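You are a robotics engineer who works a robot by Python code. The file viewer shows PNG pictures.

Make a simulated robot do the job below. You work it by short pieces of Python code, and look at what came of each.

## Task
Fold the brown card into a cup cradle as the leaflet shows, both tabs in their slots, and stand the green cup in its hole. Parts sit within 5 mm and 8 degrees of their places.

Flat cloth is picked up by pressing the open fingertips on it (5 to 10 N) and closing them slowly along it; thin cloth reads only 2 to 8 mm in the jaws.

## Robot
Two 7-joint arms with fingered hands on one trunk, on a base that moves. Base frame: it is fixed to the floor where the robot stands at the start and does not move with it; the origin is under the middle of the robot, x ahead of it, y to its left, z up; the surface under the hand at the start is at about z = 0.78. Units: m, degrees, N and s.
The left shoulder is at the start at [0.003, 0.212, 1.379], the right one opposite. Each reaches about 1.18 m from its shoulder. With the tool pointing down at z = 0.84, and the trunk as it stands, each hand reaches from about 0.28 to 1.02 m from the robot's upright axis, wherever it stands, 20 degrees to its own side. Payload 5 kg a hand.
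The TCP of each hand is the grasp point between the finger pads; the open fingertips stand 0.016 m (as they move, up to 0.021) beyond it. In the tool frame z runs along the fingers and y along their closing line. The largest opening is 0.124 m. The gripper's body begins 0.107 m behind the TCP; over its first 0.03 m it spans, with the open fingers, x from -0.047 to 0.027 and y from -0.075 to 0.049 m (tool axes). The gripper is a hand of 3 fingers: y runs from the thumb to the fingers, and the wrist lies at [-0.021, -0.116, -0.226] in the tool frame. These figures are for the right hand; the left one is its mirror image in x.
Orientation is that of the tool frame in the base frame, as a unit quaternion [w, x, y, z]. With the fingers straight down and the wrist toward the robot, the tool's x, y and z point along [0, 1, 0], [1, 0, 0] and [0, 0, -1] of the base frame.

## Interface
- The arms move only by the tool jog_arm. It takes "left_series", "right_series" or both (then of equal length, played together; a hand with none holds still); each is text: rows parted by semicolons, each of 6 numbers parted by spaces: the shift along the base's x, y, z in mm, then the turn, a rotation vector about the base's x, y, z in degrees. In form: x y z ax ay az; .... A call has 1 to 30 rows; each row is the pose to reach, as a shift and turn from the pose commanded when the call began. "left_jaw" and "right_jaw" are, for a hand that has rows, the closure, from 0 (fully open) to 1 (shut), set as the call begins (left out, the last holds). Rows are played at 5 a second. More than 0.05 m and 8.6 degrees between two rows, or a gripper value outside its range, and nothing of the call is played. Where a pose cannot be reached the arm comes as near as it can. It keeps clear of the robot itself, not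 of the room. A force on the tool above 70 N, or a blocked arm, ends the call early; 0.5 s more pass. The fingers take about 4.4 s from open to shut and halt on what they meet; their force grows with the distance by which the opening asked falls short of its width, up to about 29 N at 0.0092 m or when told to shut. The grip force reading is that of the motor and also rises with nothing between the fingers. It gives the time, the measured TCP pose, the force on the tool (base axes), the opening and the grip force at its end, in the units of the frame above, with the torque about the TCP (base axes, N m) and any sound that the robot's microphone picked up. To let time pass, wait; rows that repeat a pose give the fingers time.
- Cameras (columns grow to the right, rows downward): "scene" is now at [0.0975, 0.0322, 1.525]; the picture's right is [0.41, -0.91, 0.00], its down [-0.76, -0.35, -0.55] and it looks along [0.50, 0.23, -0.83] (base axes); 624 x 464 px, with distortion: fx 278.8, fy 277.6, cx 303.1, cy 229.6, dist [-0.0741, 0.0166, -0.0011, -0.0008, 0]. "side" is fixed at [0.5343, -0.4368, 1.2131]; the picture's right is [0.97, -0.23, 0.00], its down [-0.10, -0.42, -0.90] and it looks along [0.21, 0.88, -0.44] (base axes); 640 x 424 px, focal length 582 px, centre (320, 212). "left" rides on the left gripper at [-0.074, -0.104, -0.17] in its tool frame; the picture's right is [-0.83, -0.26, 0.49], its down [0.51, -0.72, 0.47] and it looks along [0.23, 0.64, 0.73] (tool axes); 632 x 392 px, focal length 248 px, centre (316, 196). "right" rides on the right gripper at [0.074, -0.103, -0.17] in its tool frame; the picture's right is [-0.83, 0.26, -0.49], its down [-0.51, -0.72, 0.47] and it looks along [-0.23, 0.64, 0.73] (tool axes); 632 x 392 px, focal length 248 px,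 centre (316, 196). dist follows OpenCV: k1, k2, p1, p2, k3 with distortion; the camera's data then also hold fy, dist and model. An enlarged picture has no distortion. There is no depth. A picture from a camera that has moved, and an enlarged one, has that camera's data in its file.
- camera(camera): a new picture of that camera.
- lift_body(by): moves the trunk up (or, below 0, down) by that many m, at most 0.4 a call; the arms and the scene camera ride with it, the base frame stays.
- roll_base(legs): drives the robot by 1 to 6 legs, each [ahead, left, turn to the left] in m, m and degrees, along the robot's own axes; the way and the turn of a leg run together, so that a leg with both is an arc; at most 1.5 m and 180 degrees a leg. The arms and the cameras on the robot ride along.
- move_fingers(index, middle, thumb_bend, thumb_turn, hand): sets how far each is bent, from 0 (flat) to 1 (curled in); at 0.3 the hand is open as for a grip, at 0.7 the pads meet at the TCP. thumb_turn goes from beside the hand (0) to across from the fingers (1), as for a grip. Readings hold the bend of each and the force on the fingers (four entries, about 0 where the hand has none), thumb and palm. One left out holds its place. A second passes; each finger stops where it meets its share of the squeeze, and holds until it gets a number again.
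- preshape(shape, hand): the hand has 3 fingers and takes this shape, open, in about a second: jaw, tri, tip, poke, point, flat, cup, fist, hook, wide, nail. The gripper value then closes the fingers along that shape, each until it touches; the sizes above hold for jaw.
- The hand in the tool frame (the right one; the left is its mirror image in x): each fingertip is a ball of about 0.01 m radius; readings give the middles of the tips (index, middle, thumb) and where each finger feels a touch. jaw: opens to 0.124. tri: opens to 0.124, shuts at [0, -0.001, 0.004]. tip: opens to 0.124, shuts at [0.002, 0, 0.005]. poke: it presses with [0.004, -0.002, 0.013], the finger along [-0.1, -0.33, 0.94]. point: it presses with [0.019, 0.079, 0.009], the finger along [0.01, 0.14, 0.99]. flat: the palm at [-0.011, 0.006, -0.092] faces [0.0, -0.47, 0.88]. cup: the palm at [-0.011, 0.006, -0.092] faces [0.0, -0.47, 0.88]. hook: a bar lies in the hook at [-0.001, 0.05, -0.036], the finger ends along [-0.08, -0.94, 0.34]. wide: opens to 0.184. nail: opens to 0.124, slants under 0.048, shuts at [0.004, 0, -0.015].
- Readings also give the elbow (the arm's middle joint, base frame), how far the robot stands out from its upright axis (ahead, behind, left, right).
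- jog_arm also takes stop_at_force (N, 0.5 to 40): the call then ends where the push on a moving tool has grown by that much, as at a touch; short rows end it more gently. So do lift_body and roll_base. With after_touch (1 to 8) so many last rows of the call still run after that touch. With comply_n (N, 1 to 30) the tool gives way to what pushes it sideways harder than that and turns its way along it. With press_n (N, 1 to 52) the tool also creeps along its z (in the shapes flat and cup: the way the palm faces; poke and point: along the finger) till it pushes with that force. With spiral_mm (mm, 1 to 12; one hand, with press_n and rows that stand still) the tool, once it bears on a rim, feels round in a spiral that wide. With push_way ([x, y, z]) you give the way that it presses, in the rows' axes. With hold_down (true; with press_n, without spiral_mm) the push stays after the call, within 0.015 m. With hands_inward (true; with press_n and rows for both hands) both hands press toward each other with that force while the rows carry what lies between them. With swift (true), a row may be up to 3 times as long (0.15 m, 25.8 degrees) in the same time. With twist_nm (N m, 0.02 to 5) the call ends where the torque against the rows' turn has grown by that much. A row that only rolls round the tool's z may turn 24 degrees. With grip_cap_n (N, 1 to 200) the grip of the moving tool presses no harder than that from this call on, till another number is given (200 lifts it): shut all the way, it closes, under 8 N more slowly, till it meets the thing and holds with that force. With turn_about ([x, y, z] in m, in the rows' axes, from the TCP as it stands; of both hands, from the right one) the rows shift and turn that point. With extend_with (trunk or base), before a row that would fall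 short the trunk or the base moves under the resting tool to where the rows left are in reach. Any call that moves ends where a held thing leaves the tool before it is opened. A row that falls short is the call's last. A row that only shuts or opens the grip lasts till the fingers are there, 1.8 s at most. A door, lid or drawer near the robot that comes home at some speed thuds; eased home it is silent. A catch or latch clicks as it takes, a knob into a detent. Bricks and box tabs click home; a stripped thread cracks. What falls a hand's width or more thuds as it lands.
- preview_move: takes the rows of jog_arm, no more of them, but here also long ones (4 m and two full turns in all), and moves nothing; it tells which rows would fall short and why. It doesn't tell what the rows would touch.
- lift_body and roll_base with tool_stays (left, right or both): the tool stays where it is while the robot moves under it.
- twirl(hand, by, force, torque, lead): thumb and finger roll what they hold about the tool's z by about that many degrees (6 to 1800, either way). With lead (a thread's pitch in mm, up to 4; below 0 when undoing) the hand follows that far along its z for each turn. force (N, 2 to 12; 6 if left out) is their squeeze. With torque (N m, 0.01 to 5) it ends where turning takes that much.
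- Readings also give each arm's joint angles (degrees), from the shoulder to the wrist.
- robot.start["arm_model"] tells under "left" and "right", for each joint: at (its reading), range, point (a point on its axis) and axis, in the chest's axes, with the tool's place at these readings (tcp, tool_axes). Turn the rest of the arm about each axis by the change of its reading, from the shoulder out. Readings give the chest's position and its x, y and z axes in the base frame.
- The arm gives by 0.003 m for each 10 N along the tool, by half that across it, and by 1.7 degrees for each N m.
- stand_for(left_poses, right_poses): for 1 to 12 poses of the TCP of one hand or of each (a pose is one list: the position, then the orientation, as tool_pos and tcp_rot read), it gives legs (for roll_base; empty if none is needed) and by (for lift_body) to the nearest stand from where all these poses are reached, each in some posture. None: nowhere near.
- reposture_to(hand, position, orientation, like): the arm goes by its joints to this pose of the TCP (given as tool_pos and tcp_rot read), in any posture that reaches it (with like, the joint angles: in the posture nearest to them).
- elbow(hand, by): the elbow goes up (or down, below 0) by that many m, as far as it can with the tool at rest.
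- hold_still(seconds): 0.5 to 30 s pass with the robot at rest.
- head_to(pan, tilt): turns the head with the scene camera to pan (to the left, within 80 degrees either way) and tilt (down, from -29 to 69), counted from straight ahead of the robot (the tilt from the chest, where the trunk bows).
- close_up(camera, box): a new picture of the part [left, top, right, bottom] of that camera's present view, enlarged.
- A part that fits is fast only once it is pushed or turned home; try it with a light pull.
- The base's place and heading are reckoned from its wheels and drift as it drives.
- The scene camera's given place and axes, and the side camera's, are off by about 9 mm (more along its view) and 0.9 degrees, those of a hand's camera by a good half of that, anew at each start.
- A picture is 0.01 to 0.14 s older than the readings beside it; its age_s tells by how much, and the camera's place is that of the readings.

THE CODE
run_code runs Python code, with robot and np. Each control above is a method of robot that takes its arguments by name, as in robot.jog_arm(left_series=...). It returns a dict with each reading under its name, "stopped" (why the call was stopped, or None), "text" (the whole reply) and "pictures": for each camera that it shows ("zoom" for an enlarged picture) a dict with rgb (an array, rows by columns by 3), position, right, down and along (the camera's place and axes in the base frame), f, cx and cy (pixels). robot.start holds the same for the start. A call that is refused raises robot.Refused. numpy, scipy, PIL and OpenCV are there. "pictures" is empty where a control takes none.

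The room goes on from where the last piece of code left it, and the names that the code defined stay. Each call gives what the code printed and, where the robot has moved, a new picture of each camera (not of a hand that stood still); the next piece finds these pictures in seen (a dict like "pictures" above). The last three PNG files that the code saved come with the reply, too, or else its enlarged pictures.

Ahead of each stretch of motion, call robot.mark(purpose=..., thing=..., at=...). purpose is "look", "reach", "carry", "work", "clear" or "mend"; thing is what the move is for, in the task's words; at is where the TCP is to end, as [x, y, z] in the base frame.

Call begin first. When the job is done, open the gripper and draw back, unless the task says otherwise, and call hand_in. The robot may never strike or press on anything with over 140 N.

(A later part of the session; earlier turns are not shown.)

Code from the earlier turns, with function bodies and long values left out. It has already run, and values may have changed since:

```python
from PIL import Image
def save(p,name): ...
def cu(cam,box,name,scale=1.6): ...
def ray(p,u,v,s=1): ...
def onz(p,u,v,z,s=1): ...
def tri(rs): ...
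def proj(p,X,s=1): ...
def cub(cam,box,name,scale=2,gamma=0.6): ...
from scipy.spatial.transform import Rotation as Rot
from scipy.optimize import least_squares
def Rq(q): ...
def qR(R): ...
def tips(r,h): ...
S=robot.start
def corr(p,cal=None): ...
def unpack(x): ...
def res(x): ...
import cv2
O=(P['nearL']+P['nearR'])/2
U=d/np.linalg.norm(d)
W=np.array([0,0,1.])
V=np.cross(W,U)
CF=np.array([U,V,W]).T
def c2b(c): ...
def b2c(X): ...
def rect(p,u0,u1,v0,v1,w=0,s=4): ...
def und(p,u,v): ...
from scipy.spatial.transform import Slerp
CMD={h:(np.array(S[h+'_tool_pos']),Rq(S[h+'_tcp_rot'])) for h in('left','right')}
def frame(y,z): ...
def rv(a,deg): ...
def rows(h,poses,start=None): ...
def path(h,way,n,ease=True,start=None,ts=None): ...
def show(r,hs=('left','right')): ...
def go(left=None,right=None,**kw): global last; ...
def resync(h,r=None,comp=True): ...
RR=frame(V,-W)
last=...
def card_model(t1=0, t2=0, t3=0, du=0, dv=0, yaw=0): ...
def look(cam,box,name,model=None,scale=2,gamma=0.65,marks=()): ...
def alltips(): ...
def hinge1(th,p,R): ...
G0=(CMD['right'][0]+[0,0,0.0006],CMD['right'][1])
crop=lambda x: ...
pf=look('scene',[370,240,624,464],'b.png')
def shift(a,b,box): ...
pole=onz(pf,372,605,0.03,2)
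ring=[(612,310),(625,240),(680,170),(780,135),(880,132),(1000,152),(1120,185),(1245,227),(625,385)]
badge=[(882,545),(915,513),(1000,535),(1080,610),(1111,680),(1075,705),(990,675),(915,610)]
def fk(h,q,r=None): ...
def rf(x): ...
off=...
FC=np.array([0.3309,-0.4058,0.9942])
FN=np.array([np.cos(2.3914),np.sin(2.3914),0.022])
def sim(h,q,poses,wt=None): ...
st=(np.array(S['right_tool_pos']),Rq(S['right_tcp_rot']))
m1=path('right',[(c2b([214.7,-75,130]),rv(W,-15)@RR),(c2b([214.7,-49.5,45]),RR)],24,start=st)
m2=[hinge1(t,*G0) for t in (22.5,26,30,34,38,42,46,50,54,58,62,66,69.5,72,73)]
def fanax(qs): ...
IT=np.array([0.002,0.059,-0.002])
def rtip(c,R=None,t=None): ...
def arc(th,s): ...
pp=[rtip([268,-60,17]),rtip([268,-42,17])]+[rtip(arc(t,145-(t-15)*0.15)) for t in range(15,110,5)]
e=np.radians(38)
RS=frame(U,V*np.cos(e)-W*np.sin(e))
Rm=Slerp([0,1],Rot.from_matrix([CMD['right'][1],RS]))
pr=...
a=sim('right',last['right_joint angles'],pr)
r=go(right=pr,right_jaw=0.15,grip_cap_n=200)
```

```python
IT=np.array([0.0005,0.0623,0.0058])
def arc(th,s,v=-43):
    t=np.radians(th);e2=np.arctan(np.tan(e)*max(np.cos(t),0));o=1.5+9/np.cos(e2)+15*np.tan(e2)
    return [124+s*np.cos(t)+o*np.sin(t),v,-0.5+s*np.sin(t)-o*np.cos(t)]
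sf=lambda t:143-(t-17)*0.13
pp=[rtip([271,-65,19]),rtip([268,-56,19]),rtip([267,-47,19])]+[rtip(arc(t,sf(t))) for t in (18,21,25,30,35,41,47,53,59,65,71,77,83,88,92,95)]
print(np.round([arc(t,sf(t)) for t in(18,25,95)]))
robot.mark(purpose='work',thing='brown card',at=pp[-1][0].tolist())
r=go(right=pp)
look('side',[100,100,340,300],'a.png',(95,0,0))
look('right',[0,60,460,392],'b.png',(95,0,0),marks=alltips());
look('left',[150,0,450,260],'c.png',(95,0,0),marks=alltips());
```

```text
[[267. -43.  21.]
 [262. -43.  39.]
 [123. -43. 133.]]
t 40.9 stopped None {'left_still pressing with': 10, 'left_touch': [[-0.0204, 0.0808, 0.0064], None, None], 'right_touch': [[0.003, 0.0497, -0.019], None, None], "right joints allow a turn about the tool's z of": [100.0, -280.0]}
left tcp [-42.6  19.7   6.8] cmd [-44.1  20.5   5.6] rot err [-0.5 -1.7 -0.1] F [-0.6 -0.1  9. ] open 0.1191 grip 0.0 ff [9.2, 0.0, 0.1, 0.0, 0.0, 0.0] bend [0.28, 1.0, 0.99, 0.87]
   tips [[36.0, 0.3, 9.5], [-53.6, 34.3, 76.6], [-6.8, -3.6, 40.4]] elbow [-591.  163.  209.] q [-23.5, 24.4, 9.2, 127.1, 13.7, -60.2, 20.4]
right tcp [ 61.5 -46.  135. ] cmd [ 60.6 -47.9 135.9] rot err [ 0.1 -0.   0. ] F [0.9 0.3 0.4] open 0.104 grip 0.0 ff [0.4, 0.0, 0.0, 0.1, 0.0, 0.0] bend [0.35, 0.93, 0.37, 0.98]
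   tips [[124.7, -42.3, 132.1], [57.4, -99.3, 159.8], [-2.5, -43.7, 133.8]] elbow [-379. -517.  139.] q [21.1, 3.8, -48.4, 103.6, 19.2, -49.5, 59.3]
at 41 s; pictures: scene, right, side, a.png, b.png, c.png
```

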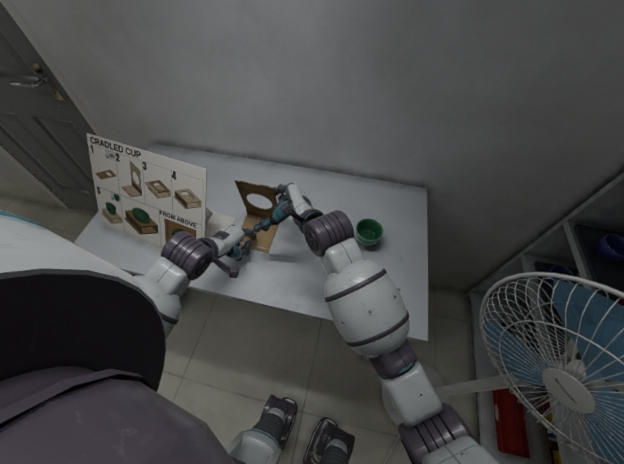

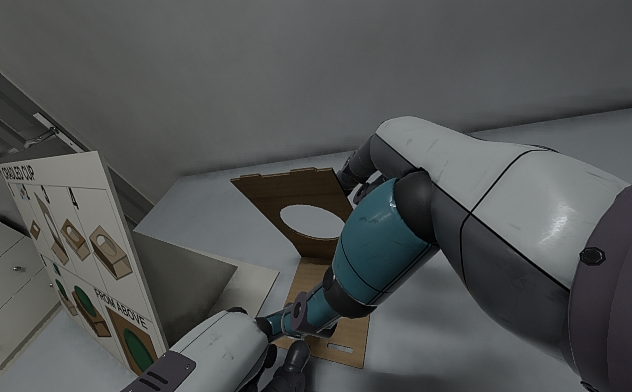

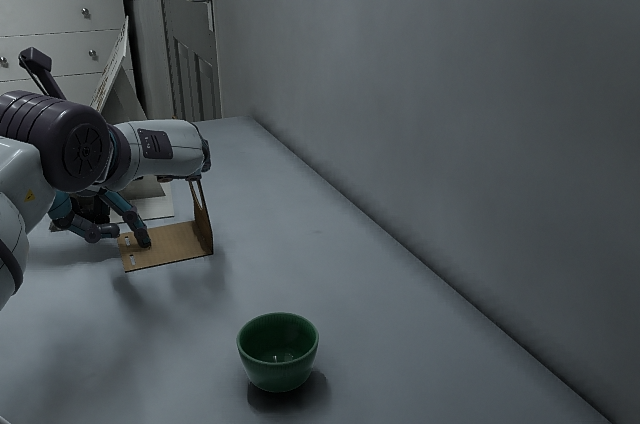

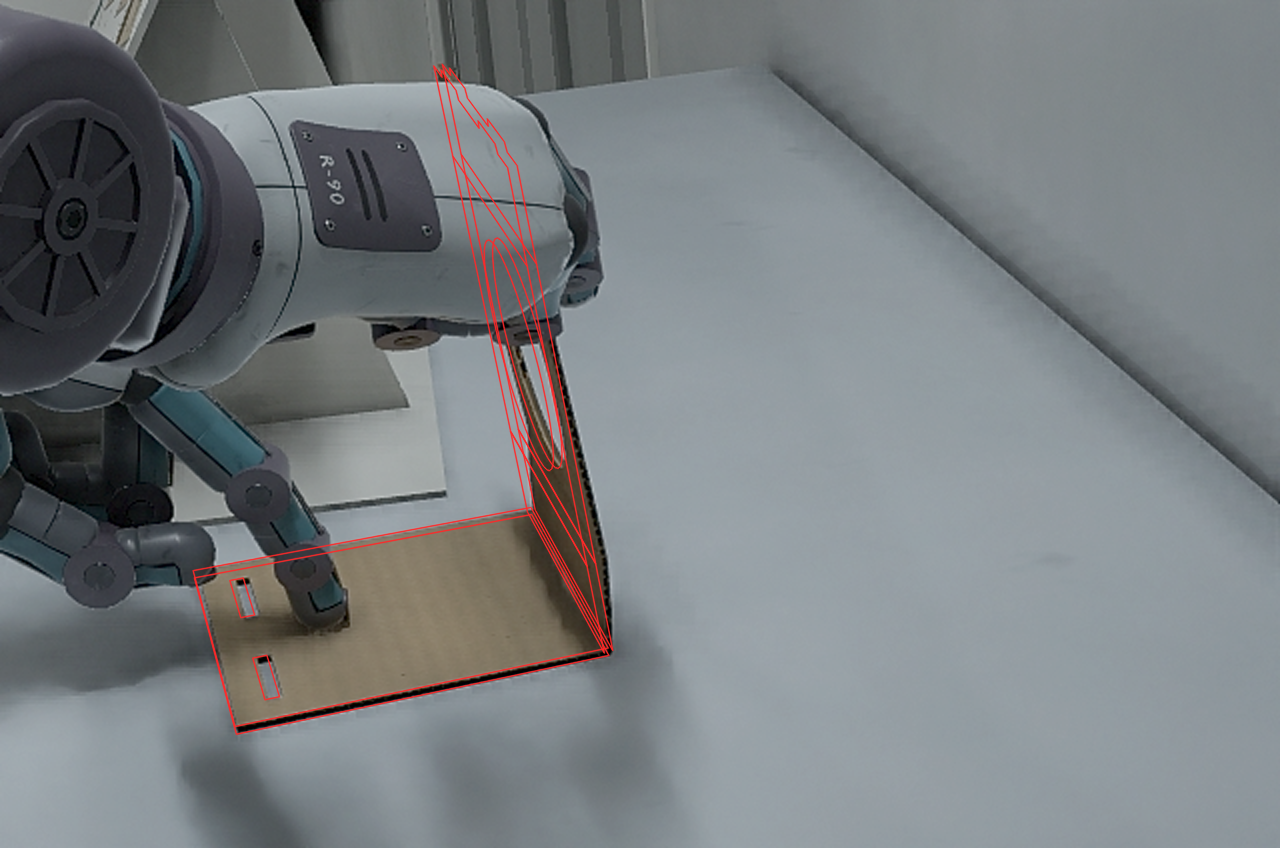

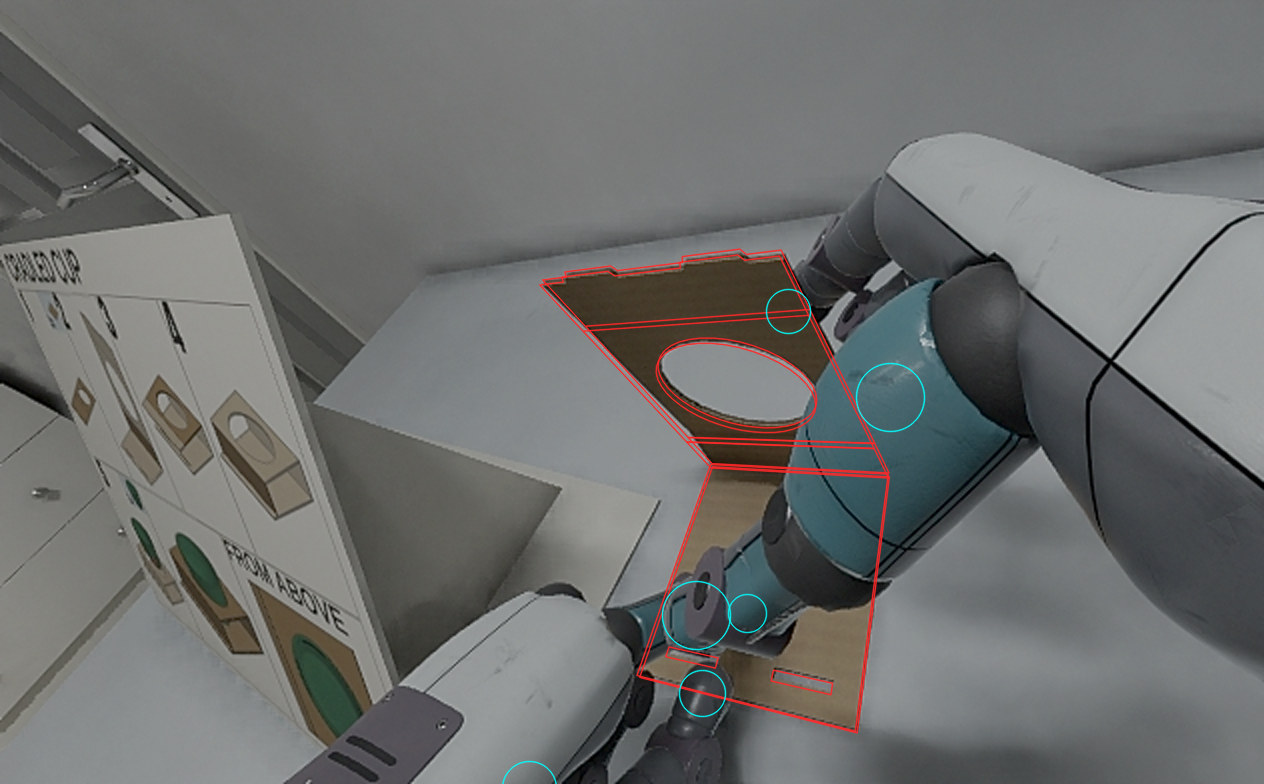

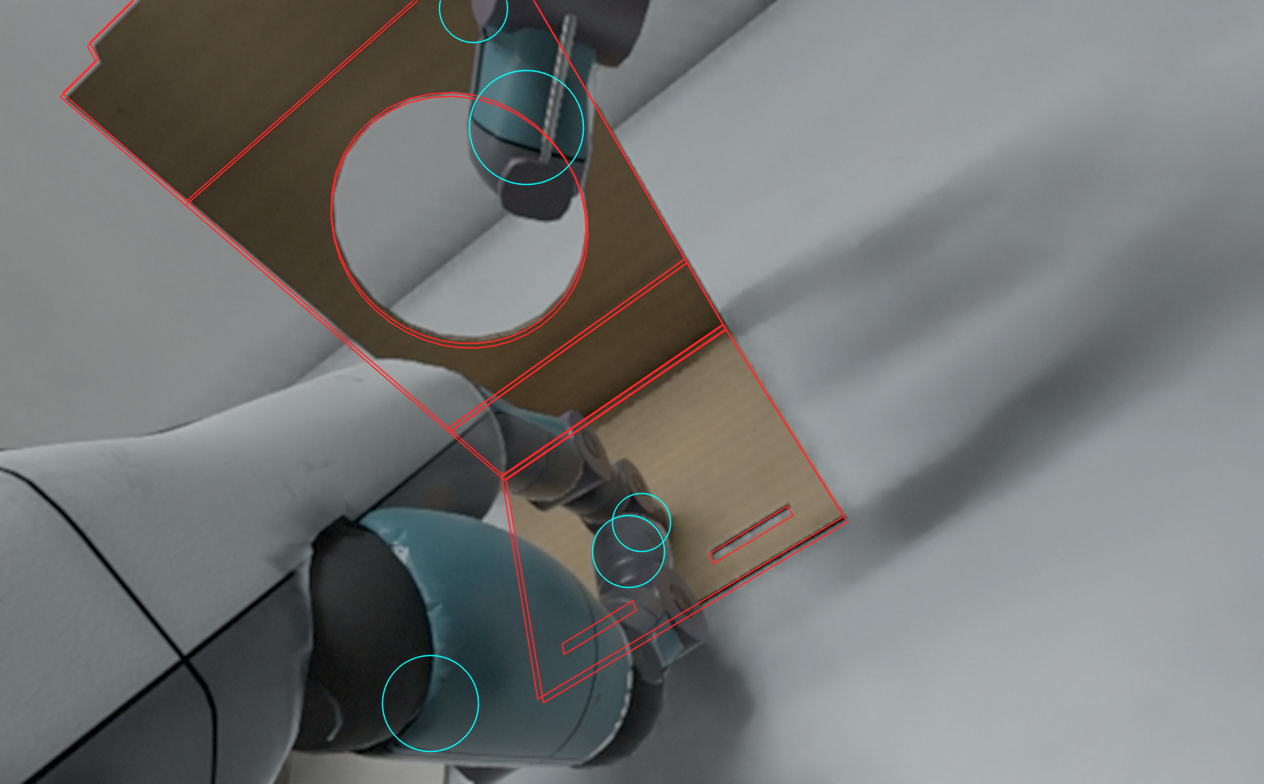

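```python
def profile(name,u0=-30,u1=170,w0=-15,w1=110,v=-58.5,cam='side',s=6,model=None,gamma=0.6,marks=True):
    p=robot.camera(camera=cam)['pictures'][cam];p['cam']=cam;p=corr(p)
    q=np.array([proj(p,c2b([a,v,b])) for a in(u0,u1) for b in(w0,w1)]);H_,W_=p['rgb'].shape[:2]
    box=[int(max(q[:,0].min()-2,0)),int(max(q[:,1].min()-2,0)),int(min(q[:,0].max()+3,W_)),int(min(q[:,1].max()+3,H_))]
    p=robot.close_up(camera=cam,box=box)['pictures']['zoom'];p['cam']=cam;p=corr(p)
    uu,ww=np.meshgrid(np.arange(u0,u1,1/s),np.arange(w1,w0,-1/s))
    X=O+(uu[...,None]*U+v*V+ww[...,None]*W)/1000-p['position'];z=X@p['along']
    a=(255*(np.asarray(p['rgb'])/255.)**gamma).astype('uint8')
    im=cv2.remap(a,(p['cx']+p['f']*(X@p['right'])/z).astype('f4'),(p['cy']+p['f']*(X@p['down'])/z).astype('f4'),cv2.INTER_CUBIC)
    px=lambda u,w:(int(round((u-u0)*s)),int(round((w1-w)*s)))
    for u in range(int(np.ceil(u0/10))*10,u1,10):
        cv2.putText(im,str(u),(px(u,0)[0]-10,im.shape[0]-4),0,0.4,(255,255,0),1)
        for w in range(int(np.ceil(w0/10))*10,w1,10):
            cv2.circle(im,px(u,w),1,(255,255,0),-1);cv2.putText(im,str(w),(2,px(0,w)[1]+4),0,0.4,(255,255,0),1)
    if model is not None:
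        fB,f1,f2,f3=card_model(*model[:3])[1];du=model[3] if len(model)>3 else 0
        L=[fB(0,0,0),f1(0,0,0),f2(0,0,0),f3(0,0,0),f3(33.5,0,0)]
        cv2.polylines(im,[np.array([px(x[0]+du,x[2]) for x in L],np.int32)],False,(255,40,40),1,cv2.LINE_AA)
    Image.fromarray(im).save(name);return p
profile('a.png',60,170,-15,110,s=8,model=(89,7,0,0.7));
```

```text
at 41 s; pictures: a.png
```

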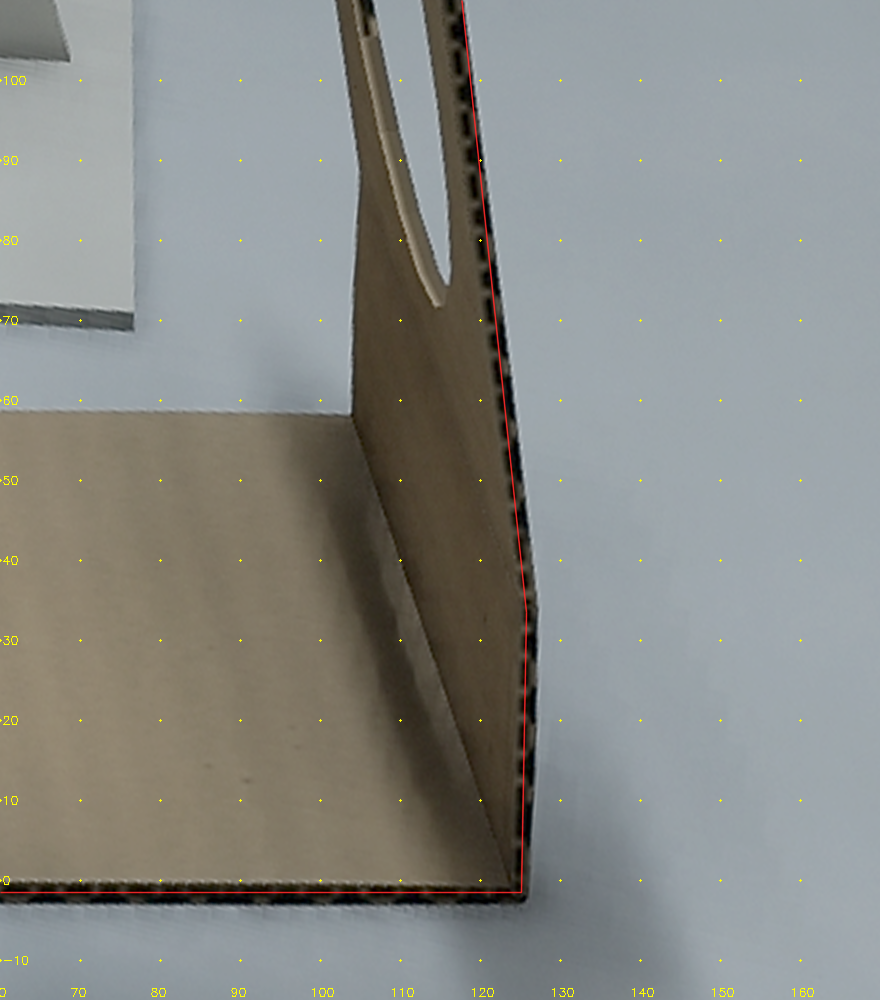

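```python
pp=[rtip(arc(t,sf(t))) for t in (98,101,103,103)]
robot.mark(purpose='work',thing='brown card',at=pp[-1][0].tolist())
r=go(right=pp)
e3=np.radians(30);RH=rv(W,4)@rv(V,4)@frame(U,V*np.cos(e3)-W*np.sin(e3))
IO=np.array([0.0011,0.0716,0.0026]);TO=np.array([-0.0002,-0.0719,0.0017])
print('thumb rel',(RH@(TO-IO))@CF*1000)
Rm=Slerp([0,1],Rot.from_matrix([RS,RH]))
pr=path('right',[rtip([128,-45,134]),rtip([148,-58,132]),rtip([145,-82,115],Rm(0.3).as_matrix(),IO),rtip([108,-82,70],Rm(0.7).as_matrix(),IO),rtip([104,-55,28],RH,IO),rtip([107,-46,15],RH,IO)],22)
a=sim('right',last['right_joint angles'],pr);print(fanax(a).min(),b2c(fk('right',a[-1])[0][3][0]),b2c(fk('right',a[-1])[0][5][0]))
robot.mark(purpose='reach',thing='brown card',at=pr[-1][0].tolist())
r=go(right=pr,right_jaw=0)
profile('a.png',40,180,-15,190,s=4,model=(85,0,0,0.7))
look('right',[100,60,460,392],'b.png',(85,0,0,0.7,-0.6),marks=alltips());
look('left',[250,60,450,220],'c.png',None,marks=alltips());
```

```text
t 42.1 stopped None {'left_still pressing with': 10, 'left_touch': [[-0.0206, 0.0795, 0.0067], None, None], 'right_touch': [[-0.002, 0.0531, 0.0066], None, None], "right joints allow a turn about the tool's z of": [90.0, -280.0]}
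left tcp [-42.5  20.    7. ] cmd [-44.1  20.5   5.6] rot err [-0.5 -1.7 -0.2] F [-0.9 -0.3  9.8] open 0.0001 grip 0.1 ff [10.1, 0.0, 0.0, 0.1, 0.0, 0.1] bend [0.28, 1.0, 0.99, 0.87]
   tips [[34.8, 1.6, 9.7], [-53.5, 34.6, 76.8], [-6.7, -3.4, 40.6]] elbow [-591.  163.  209.] q [-23.5, 24.4, 9.3, 127.1, 13.7, -60.1, 20.4]
right tcp [ 43.2 -46.6 133.1] cmd [ 42.3 -47.9 133.5] rot err [ 0.1 -0.   0. ] F [ 0.   0.8 -0.5] open 0.1026 grip 0.0 ff [0.6, 0.0, 0.1, 0.0, 0.0, 0.0] bend [0.36, 0.93, 0.37, 0.98]
   tips [[105.0, -43.2, 130.1], [39.1, -100.0, 157.9], [-20.8, -44.4, 131.9]] elbow [-393. -517.  136.] q [19.3, 4.4, -48.7, 105.6, 18.0, -49.8, 59.5]
thumb rel [-142.7491  -11.4149    9.3359]
0.229 [-395.5392 -553.8848  137.4304] [ -58.3524 -266.8447  122.4718]
t 47.0 stopped None {'left_still pressing with': 10, 'left_touch': [[-0.0205, 0.0795, 0.0069], None, None], "right joints allow a turn about the tool's z of": [160.0, -20.0]}
left tcp [-42.4  19.8   6.9] cmd [-44.1  20.5   5.6] rot err [-0.5 -1.7 -0.2] F [-0.7  0.6  9.7] open 0.1191 grip 0.0 ff [9.7, 0.0, 0.1, 0.1, 0.0, 0.1] bend [0.28, 1.0, 0.99, 0.87]
   tips [[34.9, 1.4, 9.6], [-53.4, 34.4, 76.7], [-6.6, -3.6, 40.5]] elbow [-591.  163.  209.] q [-23.6, 24.4, 9.2, 127.0, 13.7, -60.1, 20.4]
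right tcp [ 37.1 -52.8  19.4] cmd [ 36.  -53.8  20.3] rot err [-0.  -0.2  0. ] F [-0.1 -0.5  0. ] open 0.124 grip 0.1 ff [0.0, 0.0, 0.1, 0.0, 0.0, 0.1] bend [0.3, 0.93, 0.3, 0.97]
   tips [[108.0, -45.6, 13.5], [38.1, -109.0, 36.9], [-34.7, -55.6, 23.2]] elbow [-389. -557.  138.] q [20.6, 9.0, -53.1, 90.8, 38.5, -30.5, 49.4]
at 47 s; pictures: scene, right, side, a.png, b.png, c.png
```

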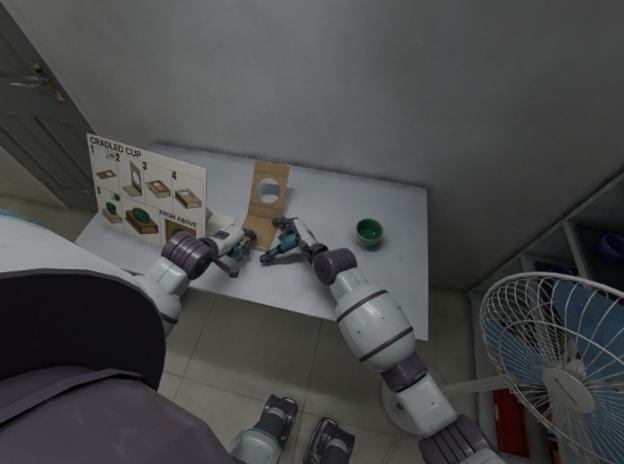

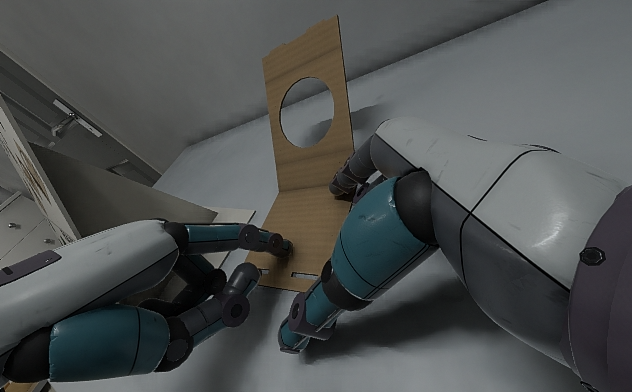

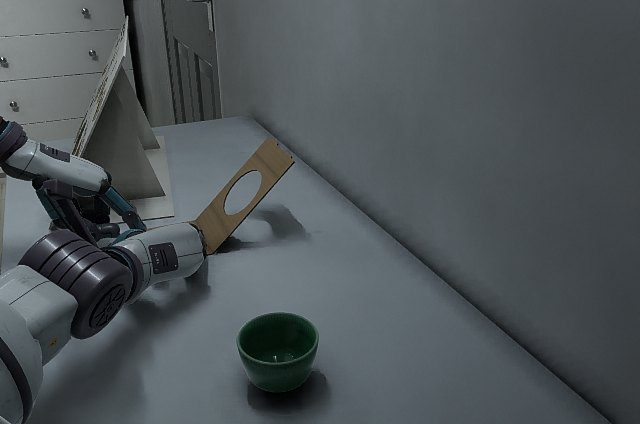

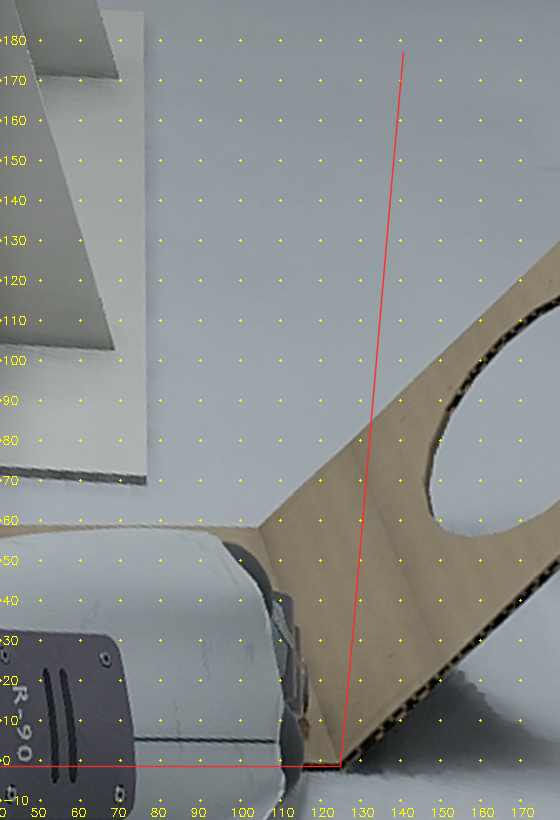

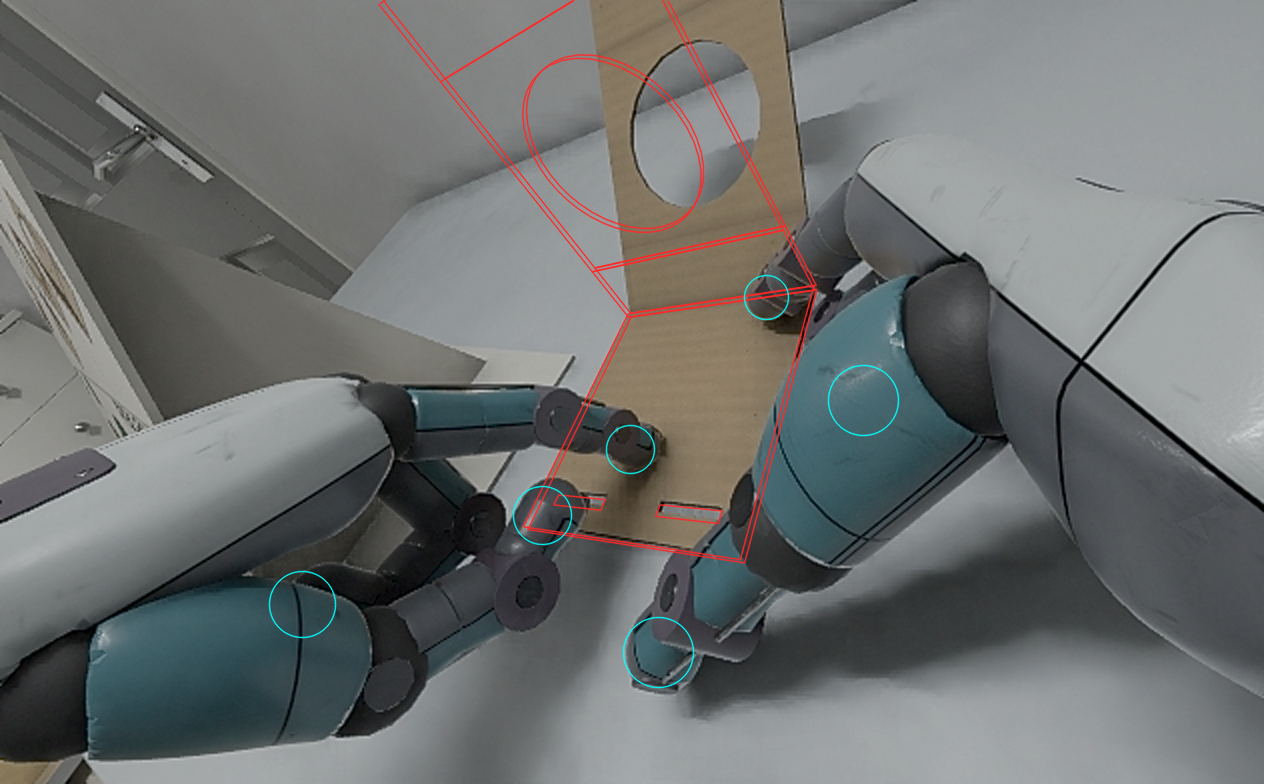

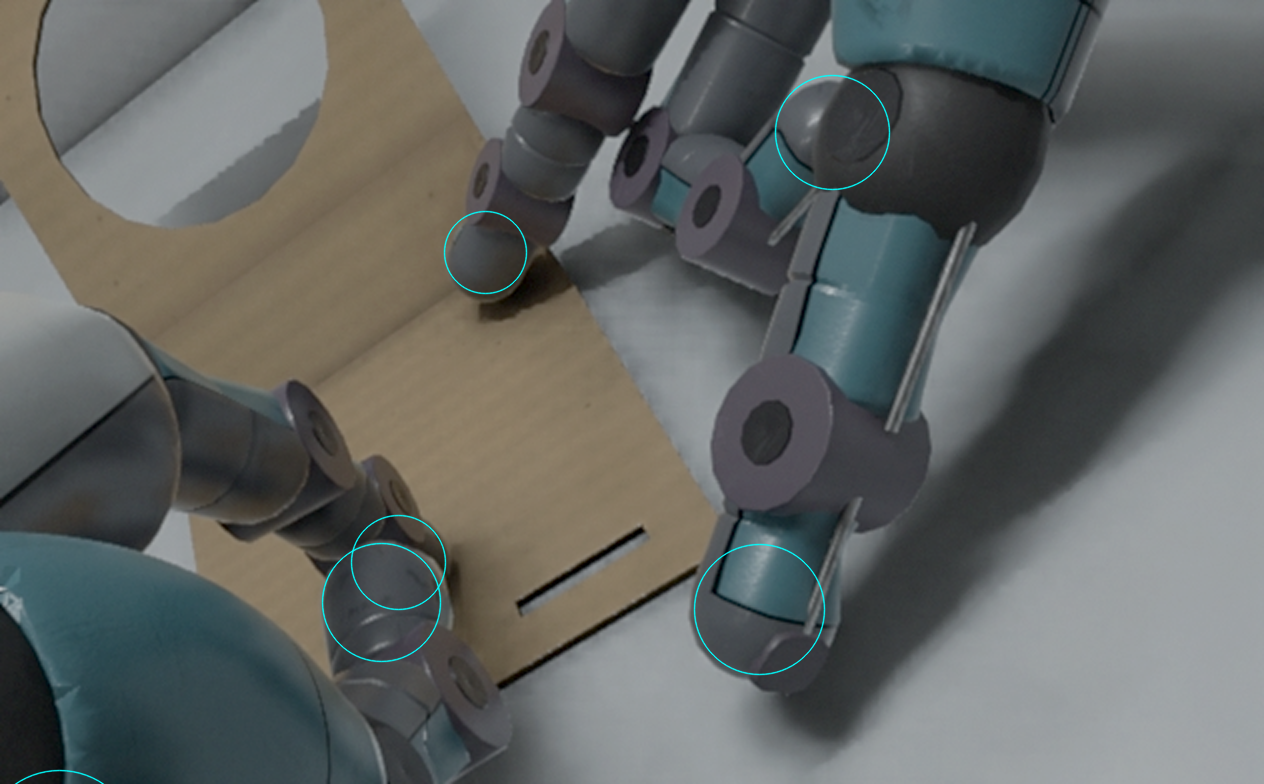

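```python
def RHf(yaw,roll,e=31):
    e=np.radians(e);return rv(W,yaw)@rv(V,roll)@frame(U,V*np.cos(e)-W*np.sin(e))
R0=RH;RH=RHf(5,-4)
Rm=Slerp([0,1],Rot.from_matrix([R0,RH]))
pr=path('right',[rtip([118,-73,26],Rm(0.2).as_matrix(),IO),rtip([182,-75,34],Rm(0.6).as_matrix(),IO),rtip([196,-48,36],Rm(0.8).as_matrix(),IO)],10)+[rtip(c,Rm(k).as_matrix(),IO) for c,k in(([190,-44,40],.85),([180,-44,42],.9),([170,-44,43],.95),([161,-44,42],1),([153,-44,41],1),([147,-44,39],1),([142,-44,37],1),([139,-44,36],1))]
a=sim('right',last['right_joint angles'],pr);print(fanax(a).min(),b2c(fk('right',a[-1])[0][3][0]),b2c(fk('right',a[-1])[0][5][0]))
print(np.round([b2c(p+R@IO) for p,R in pr]).tolist())
robot.mark(purpose='mend',thing='brown card',at=pr[-1][0].tolist())
r=go(right=pr)
profile('a.png',40,180,-15,190,s=4,model=(87,0,0,0.7))
look('right',[100,0,460,392],'b.png',(87,0,0,0.7,-0.6),marks=alltips());
look('left',[230,30,450,220],'c.png',None,marks=alltips());
```

```text
0.182 [-367.5653 -559.8962  147.1311] [ -36.0058 -267.1945  120.9479]
[[108.0, -55.0, 18.0], [112.0, -66.0, 23.0], [119.0, -73.0, 26.0], [132.0, -75.0, 29.0], [151.0, -76.0, 31.0], [169.0, -77.0, 33.0], [181.0, -75.0, 34.0], [188.0, -68.0, 35.0], [193.0, -57.0, 36.0], [196.0, -48.0, 36.0], [190.0, -44.0, 40.0], [180.0, -44.0, 42.0], [170.0, -44.0, 43.0], [161.0, -44.0, 42.0], [153.0, -44.0, 41.0], [147.0, -44.0, 39.0], [142.0, -44.0, 37.0], [139.0, -44.0, 36.0]]
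t 50.9 stopped None {'left_still pressing with': 10, 'left_touch': [[-0.0196, 0.0797, 0.0069], None, None], 'right_touch': [[0.0058, 0.0545, -0.0185], None, None], "right joints allow a turn about the tool's z of": [170.0, -270.0]}
left tcp [-42.6  19.8   6.9] cmd [-44.1  20.5   5.6] rot err [-0.5 -1.7 -0.2] F [-1.1  0.1  9.7] open 0.0 grip 0.0 ff [9.8, 0.1, 0.0, 0.0, 0.0, 0.0] bend [0.28, 1.0, 0.99, 0.87]
   tips [[35.8, 0.9, 9.3], [-53.6, 34.4, 76.7], [-6.8, -3.6, 40.5]] elbow [-591.  163.  209.] q [-23.6, 24.4, 9.2, 127.0, 13.7, -60.1, 20.4]
right tcp [ 69.6 -52.1  30.3] cmd [ 68.1 -53.   31.4] rot err [ 0.2 -0.1 -0.2] F [0.8 0.1 0.2] open 0.1172 grip 0.1 ff [1.0, 0.0, 0.0, 0.1, 0.0, 0.0] bend [0.3, 0.93, 0.3, 0.97]
   tips [[140.6, -44.0, 34.3], [68.9, -108.3, 48.1], [-1.9, -55.9, 24.1]] elbow [-368. -560.  145.] q [23.4, 8.7, -54.1, 87.7, 41.3, -24.2, 42.3]
at 52 s; pictures: scene, right, side, a.png, b.png, c.png
```

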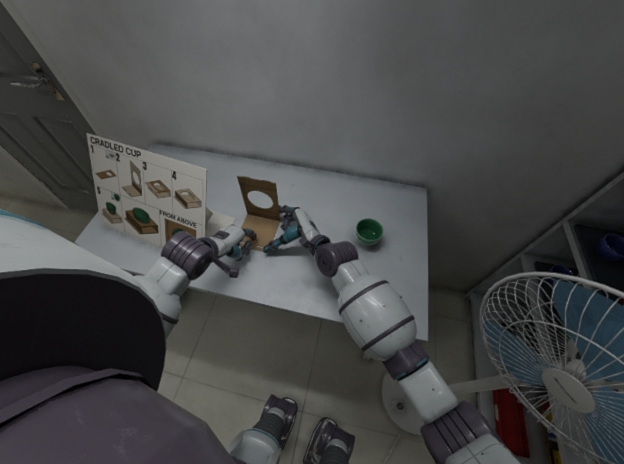

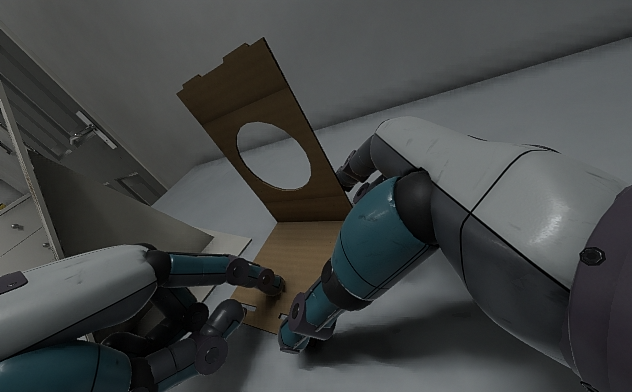

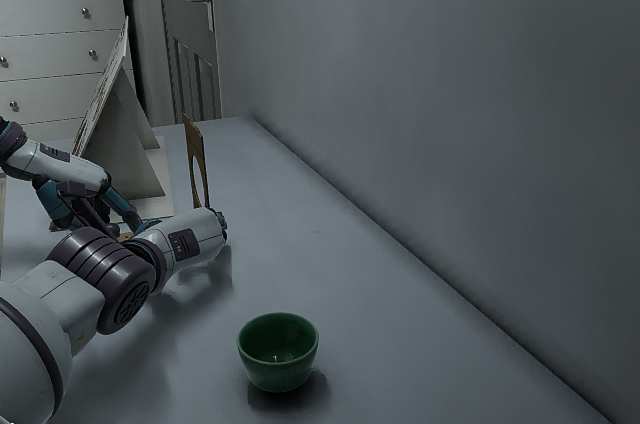

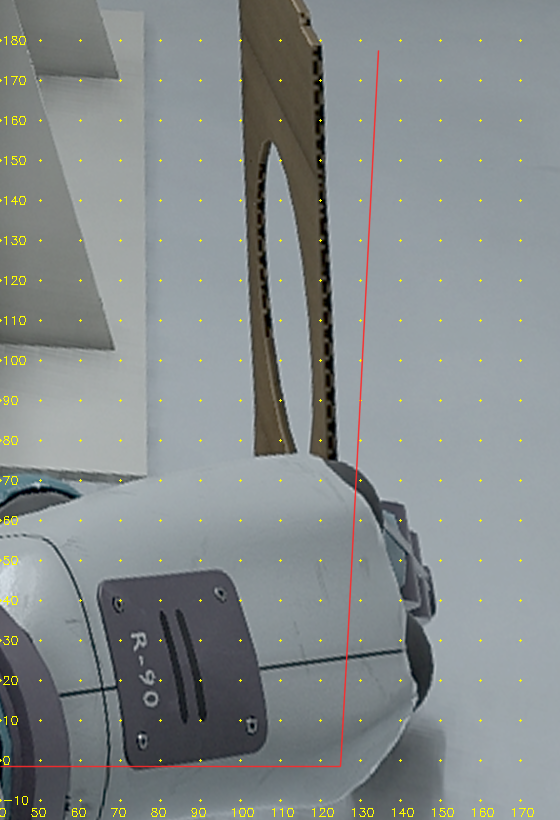

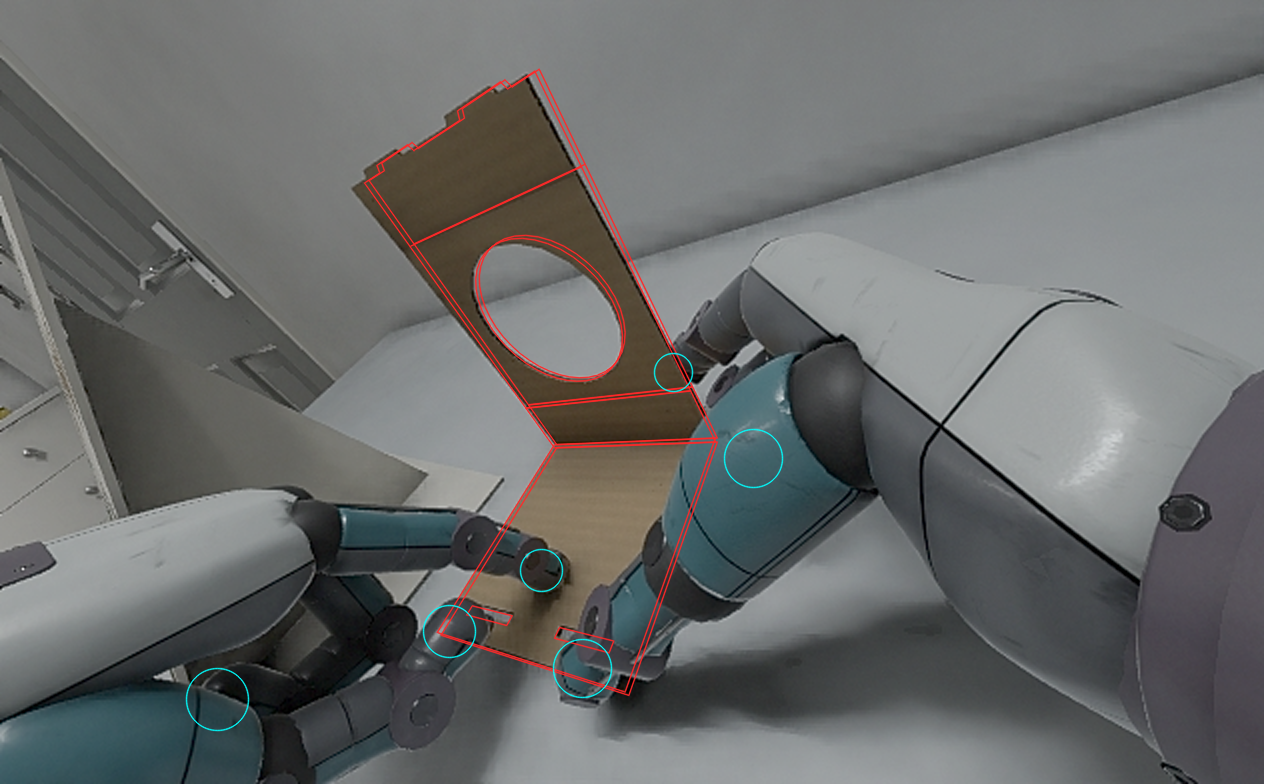

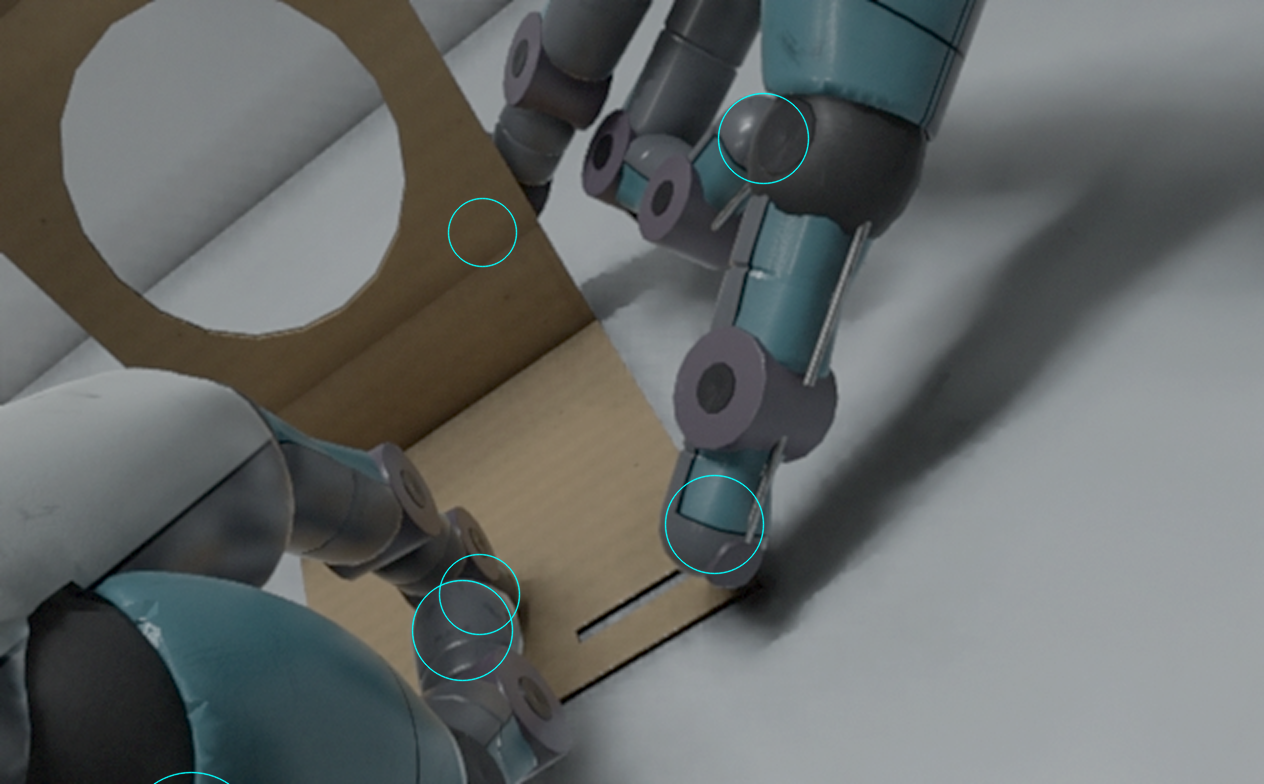

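```python
robot.mark(purpose='work',thing='brown card',at=(CMD['right'][0]-[0,0,0.006]).tolist())
last=robot.move_fingers(hand='right',middle=0.6,thumb_bend=0.59);show(last);print(last['right_fingertips'])
look('right',[200,130,420,360],'b.png',None,marks=alltips());
look('left',[270,50,420,190],'c.png',None,marks=alltips());
look('scene',[220,170,330,270],'a.png',None,marks=alltips());
```

```text
t 52.9 stopped None {'left_mean force': [-1.03, 0.06, 9.81], 'left_still pressing with': 10, 'left_touch': [[-0.0206, 0.0794, 0.0072], None, None], 'right_mean force': [1.13, -0.36, 0.74], 'right_touch': [[0.0028, 0.052, -0.0231], None, None]}
left tcp [-42.5  19.8   6.9] cmd [-44.1  20.5   5.6] rot err [-0.5 -1.7 -0.2] F [-0.6  0.2  9.7] open 0.0 grip 0.0 ff [10.0, 0.0, 0.0, 0.0, 0.0, 0.0] bend [0.28, 1.0, 0.99, 0.87]
   tips [[35.9, 0.9, 9.3], [-53.5, 34.4, 76.7], [-6.7, -3.6, 40.5]] elbow [-591.  163.  209.] q [-23.6, 24.4, 9.2, 127.0, 13.7, -60.1, 20.4]
right tcp [ 70.  -51.9  30.7] cmd [ 68.1 -53.   31.4] rot err [ 0.3 -0.1 -0.2] F [ 2.1 -0.3  0.4] open 0.0812 grip 0.9 ff [1.9, 0.1, 0.0, 0.0, 0.1, 0.0] bend [0.32, 0.79, 0.49, 0.98]
   tips [[136.3, -41.8, 34.3], [80.0, -82.1, 33.9], [40.1, -47.6, 32.3]] elbow [-369. -555.  147.] q [23.5, 8.7, -54.2, 87.7, 41.5, -24.2, 42.3]
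[[0.0012, 0.067, 0.0045], [-0.0136, 0.0077, -0.028], [0.0066, -0.0292, 0.0039]]
at 53 s; pictures: scene, right, left, side, b.png, c.png, a.png
```

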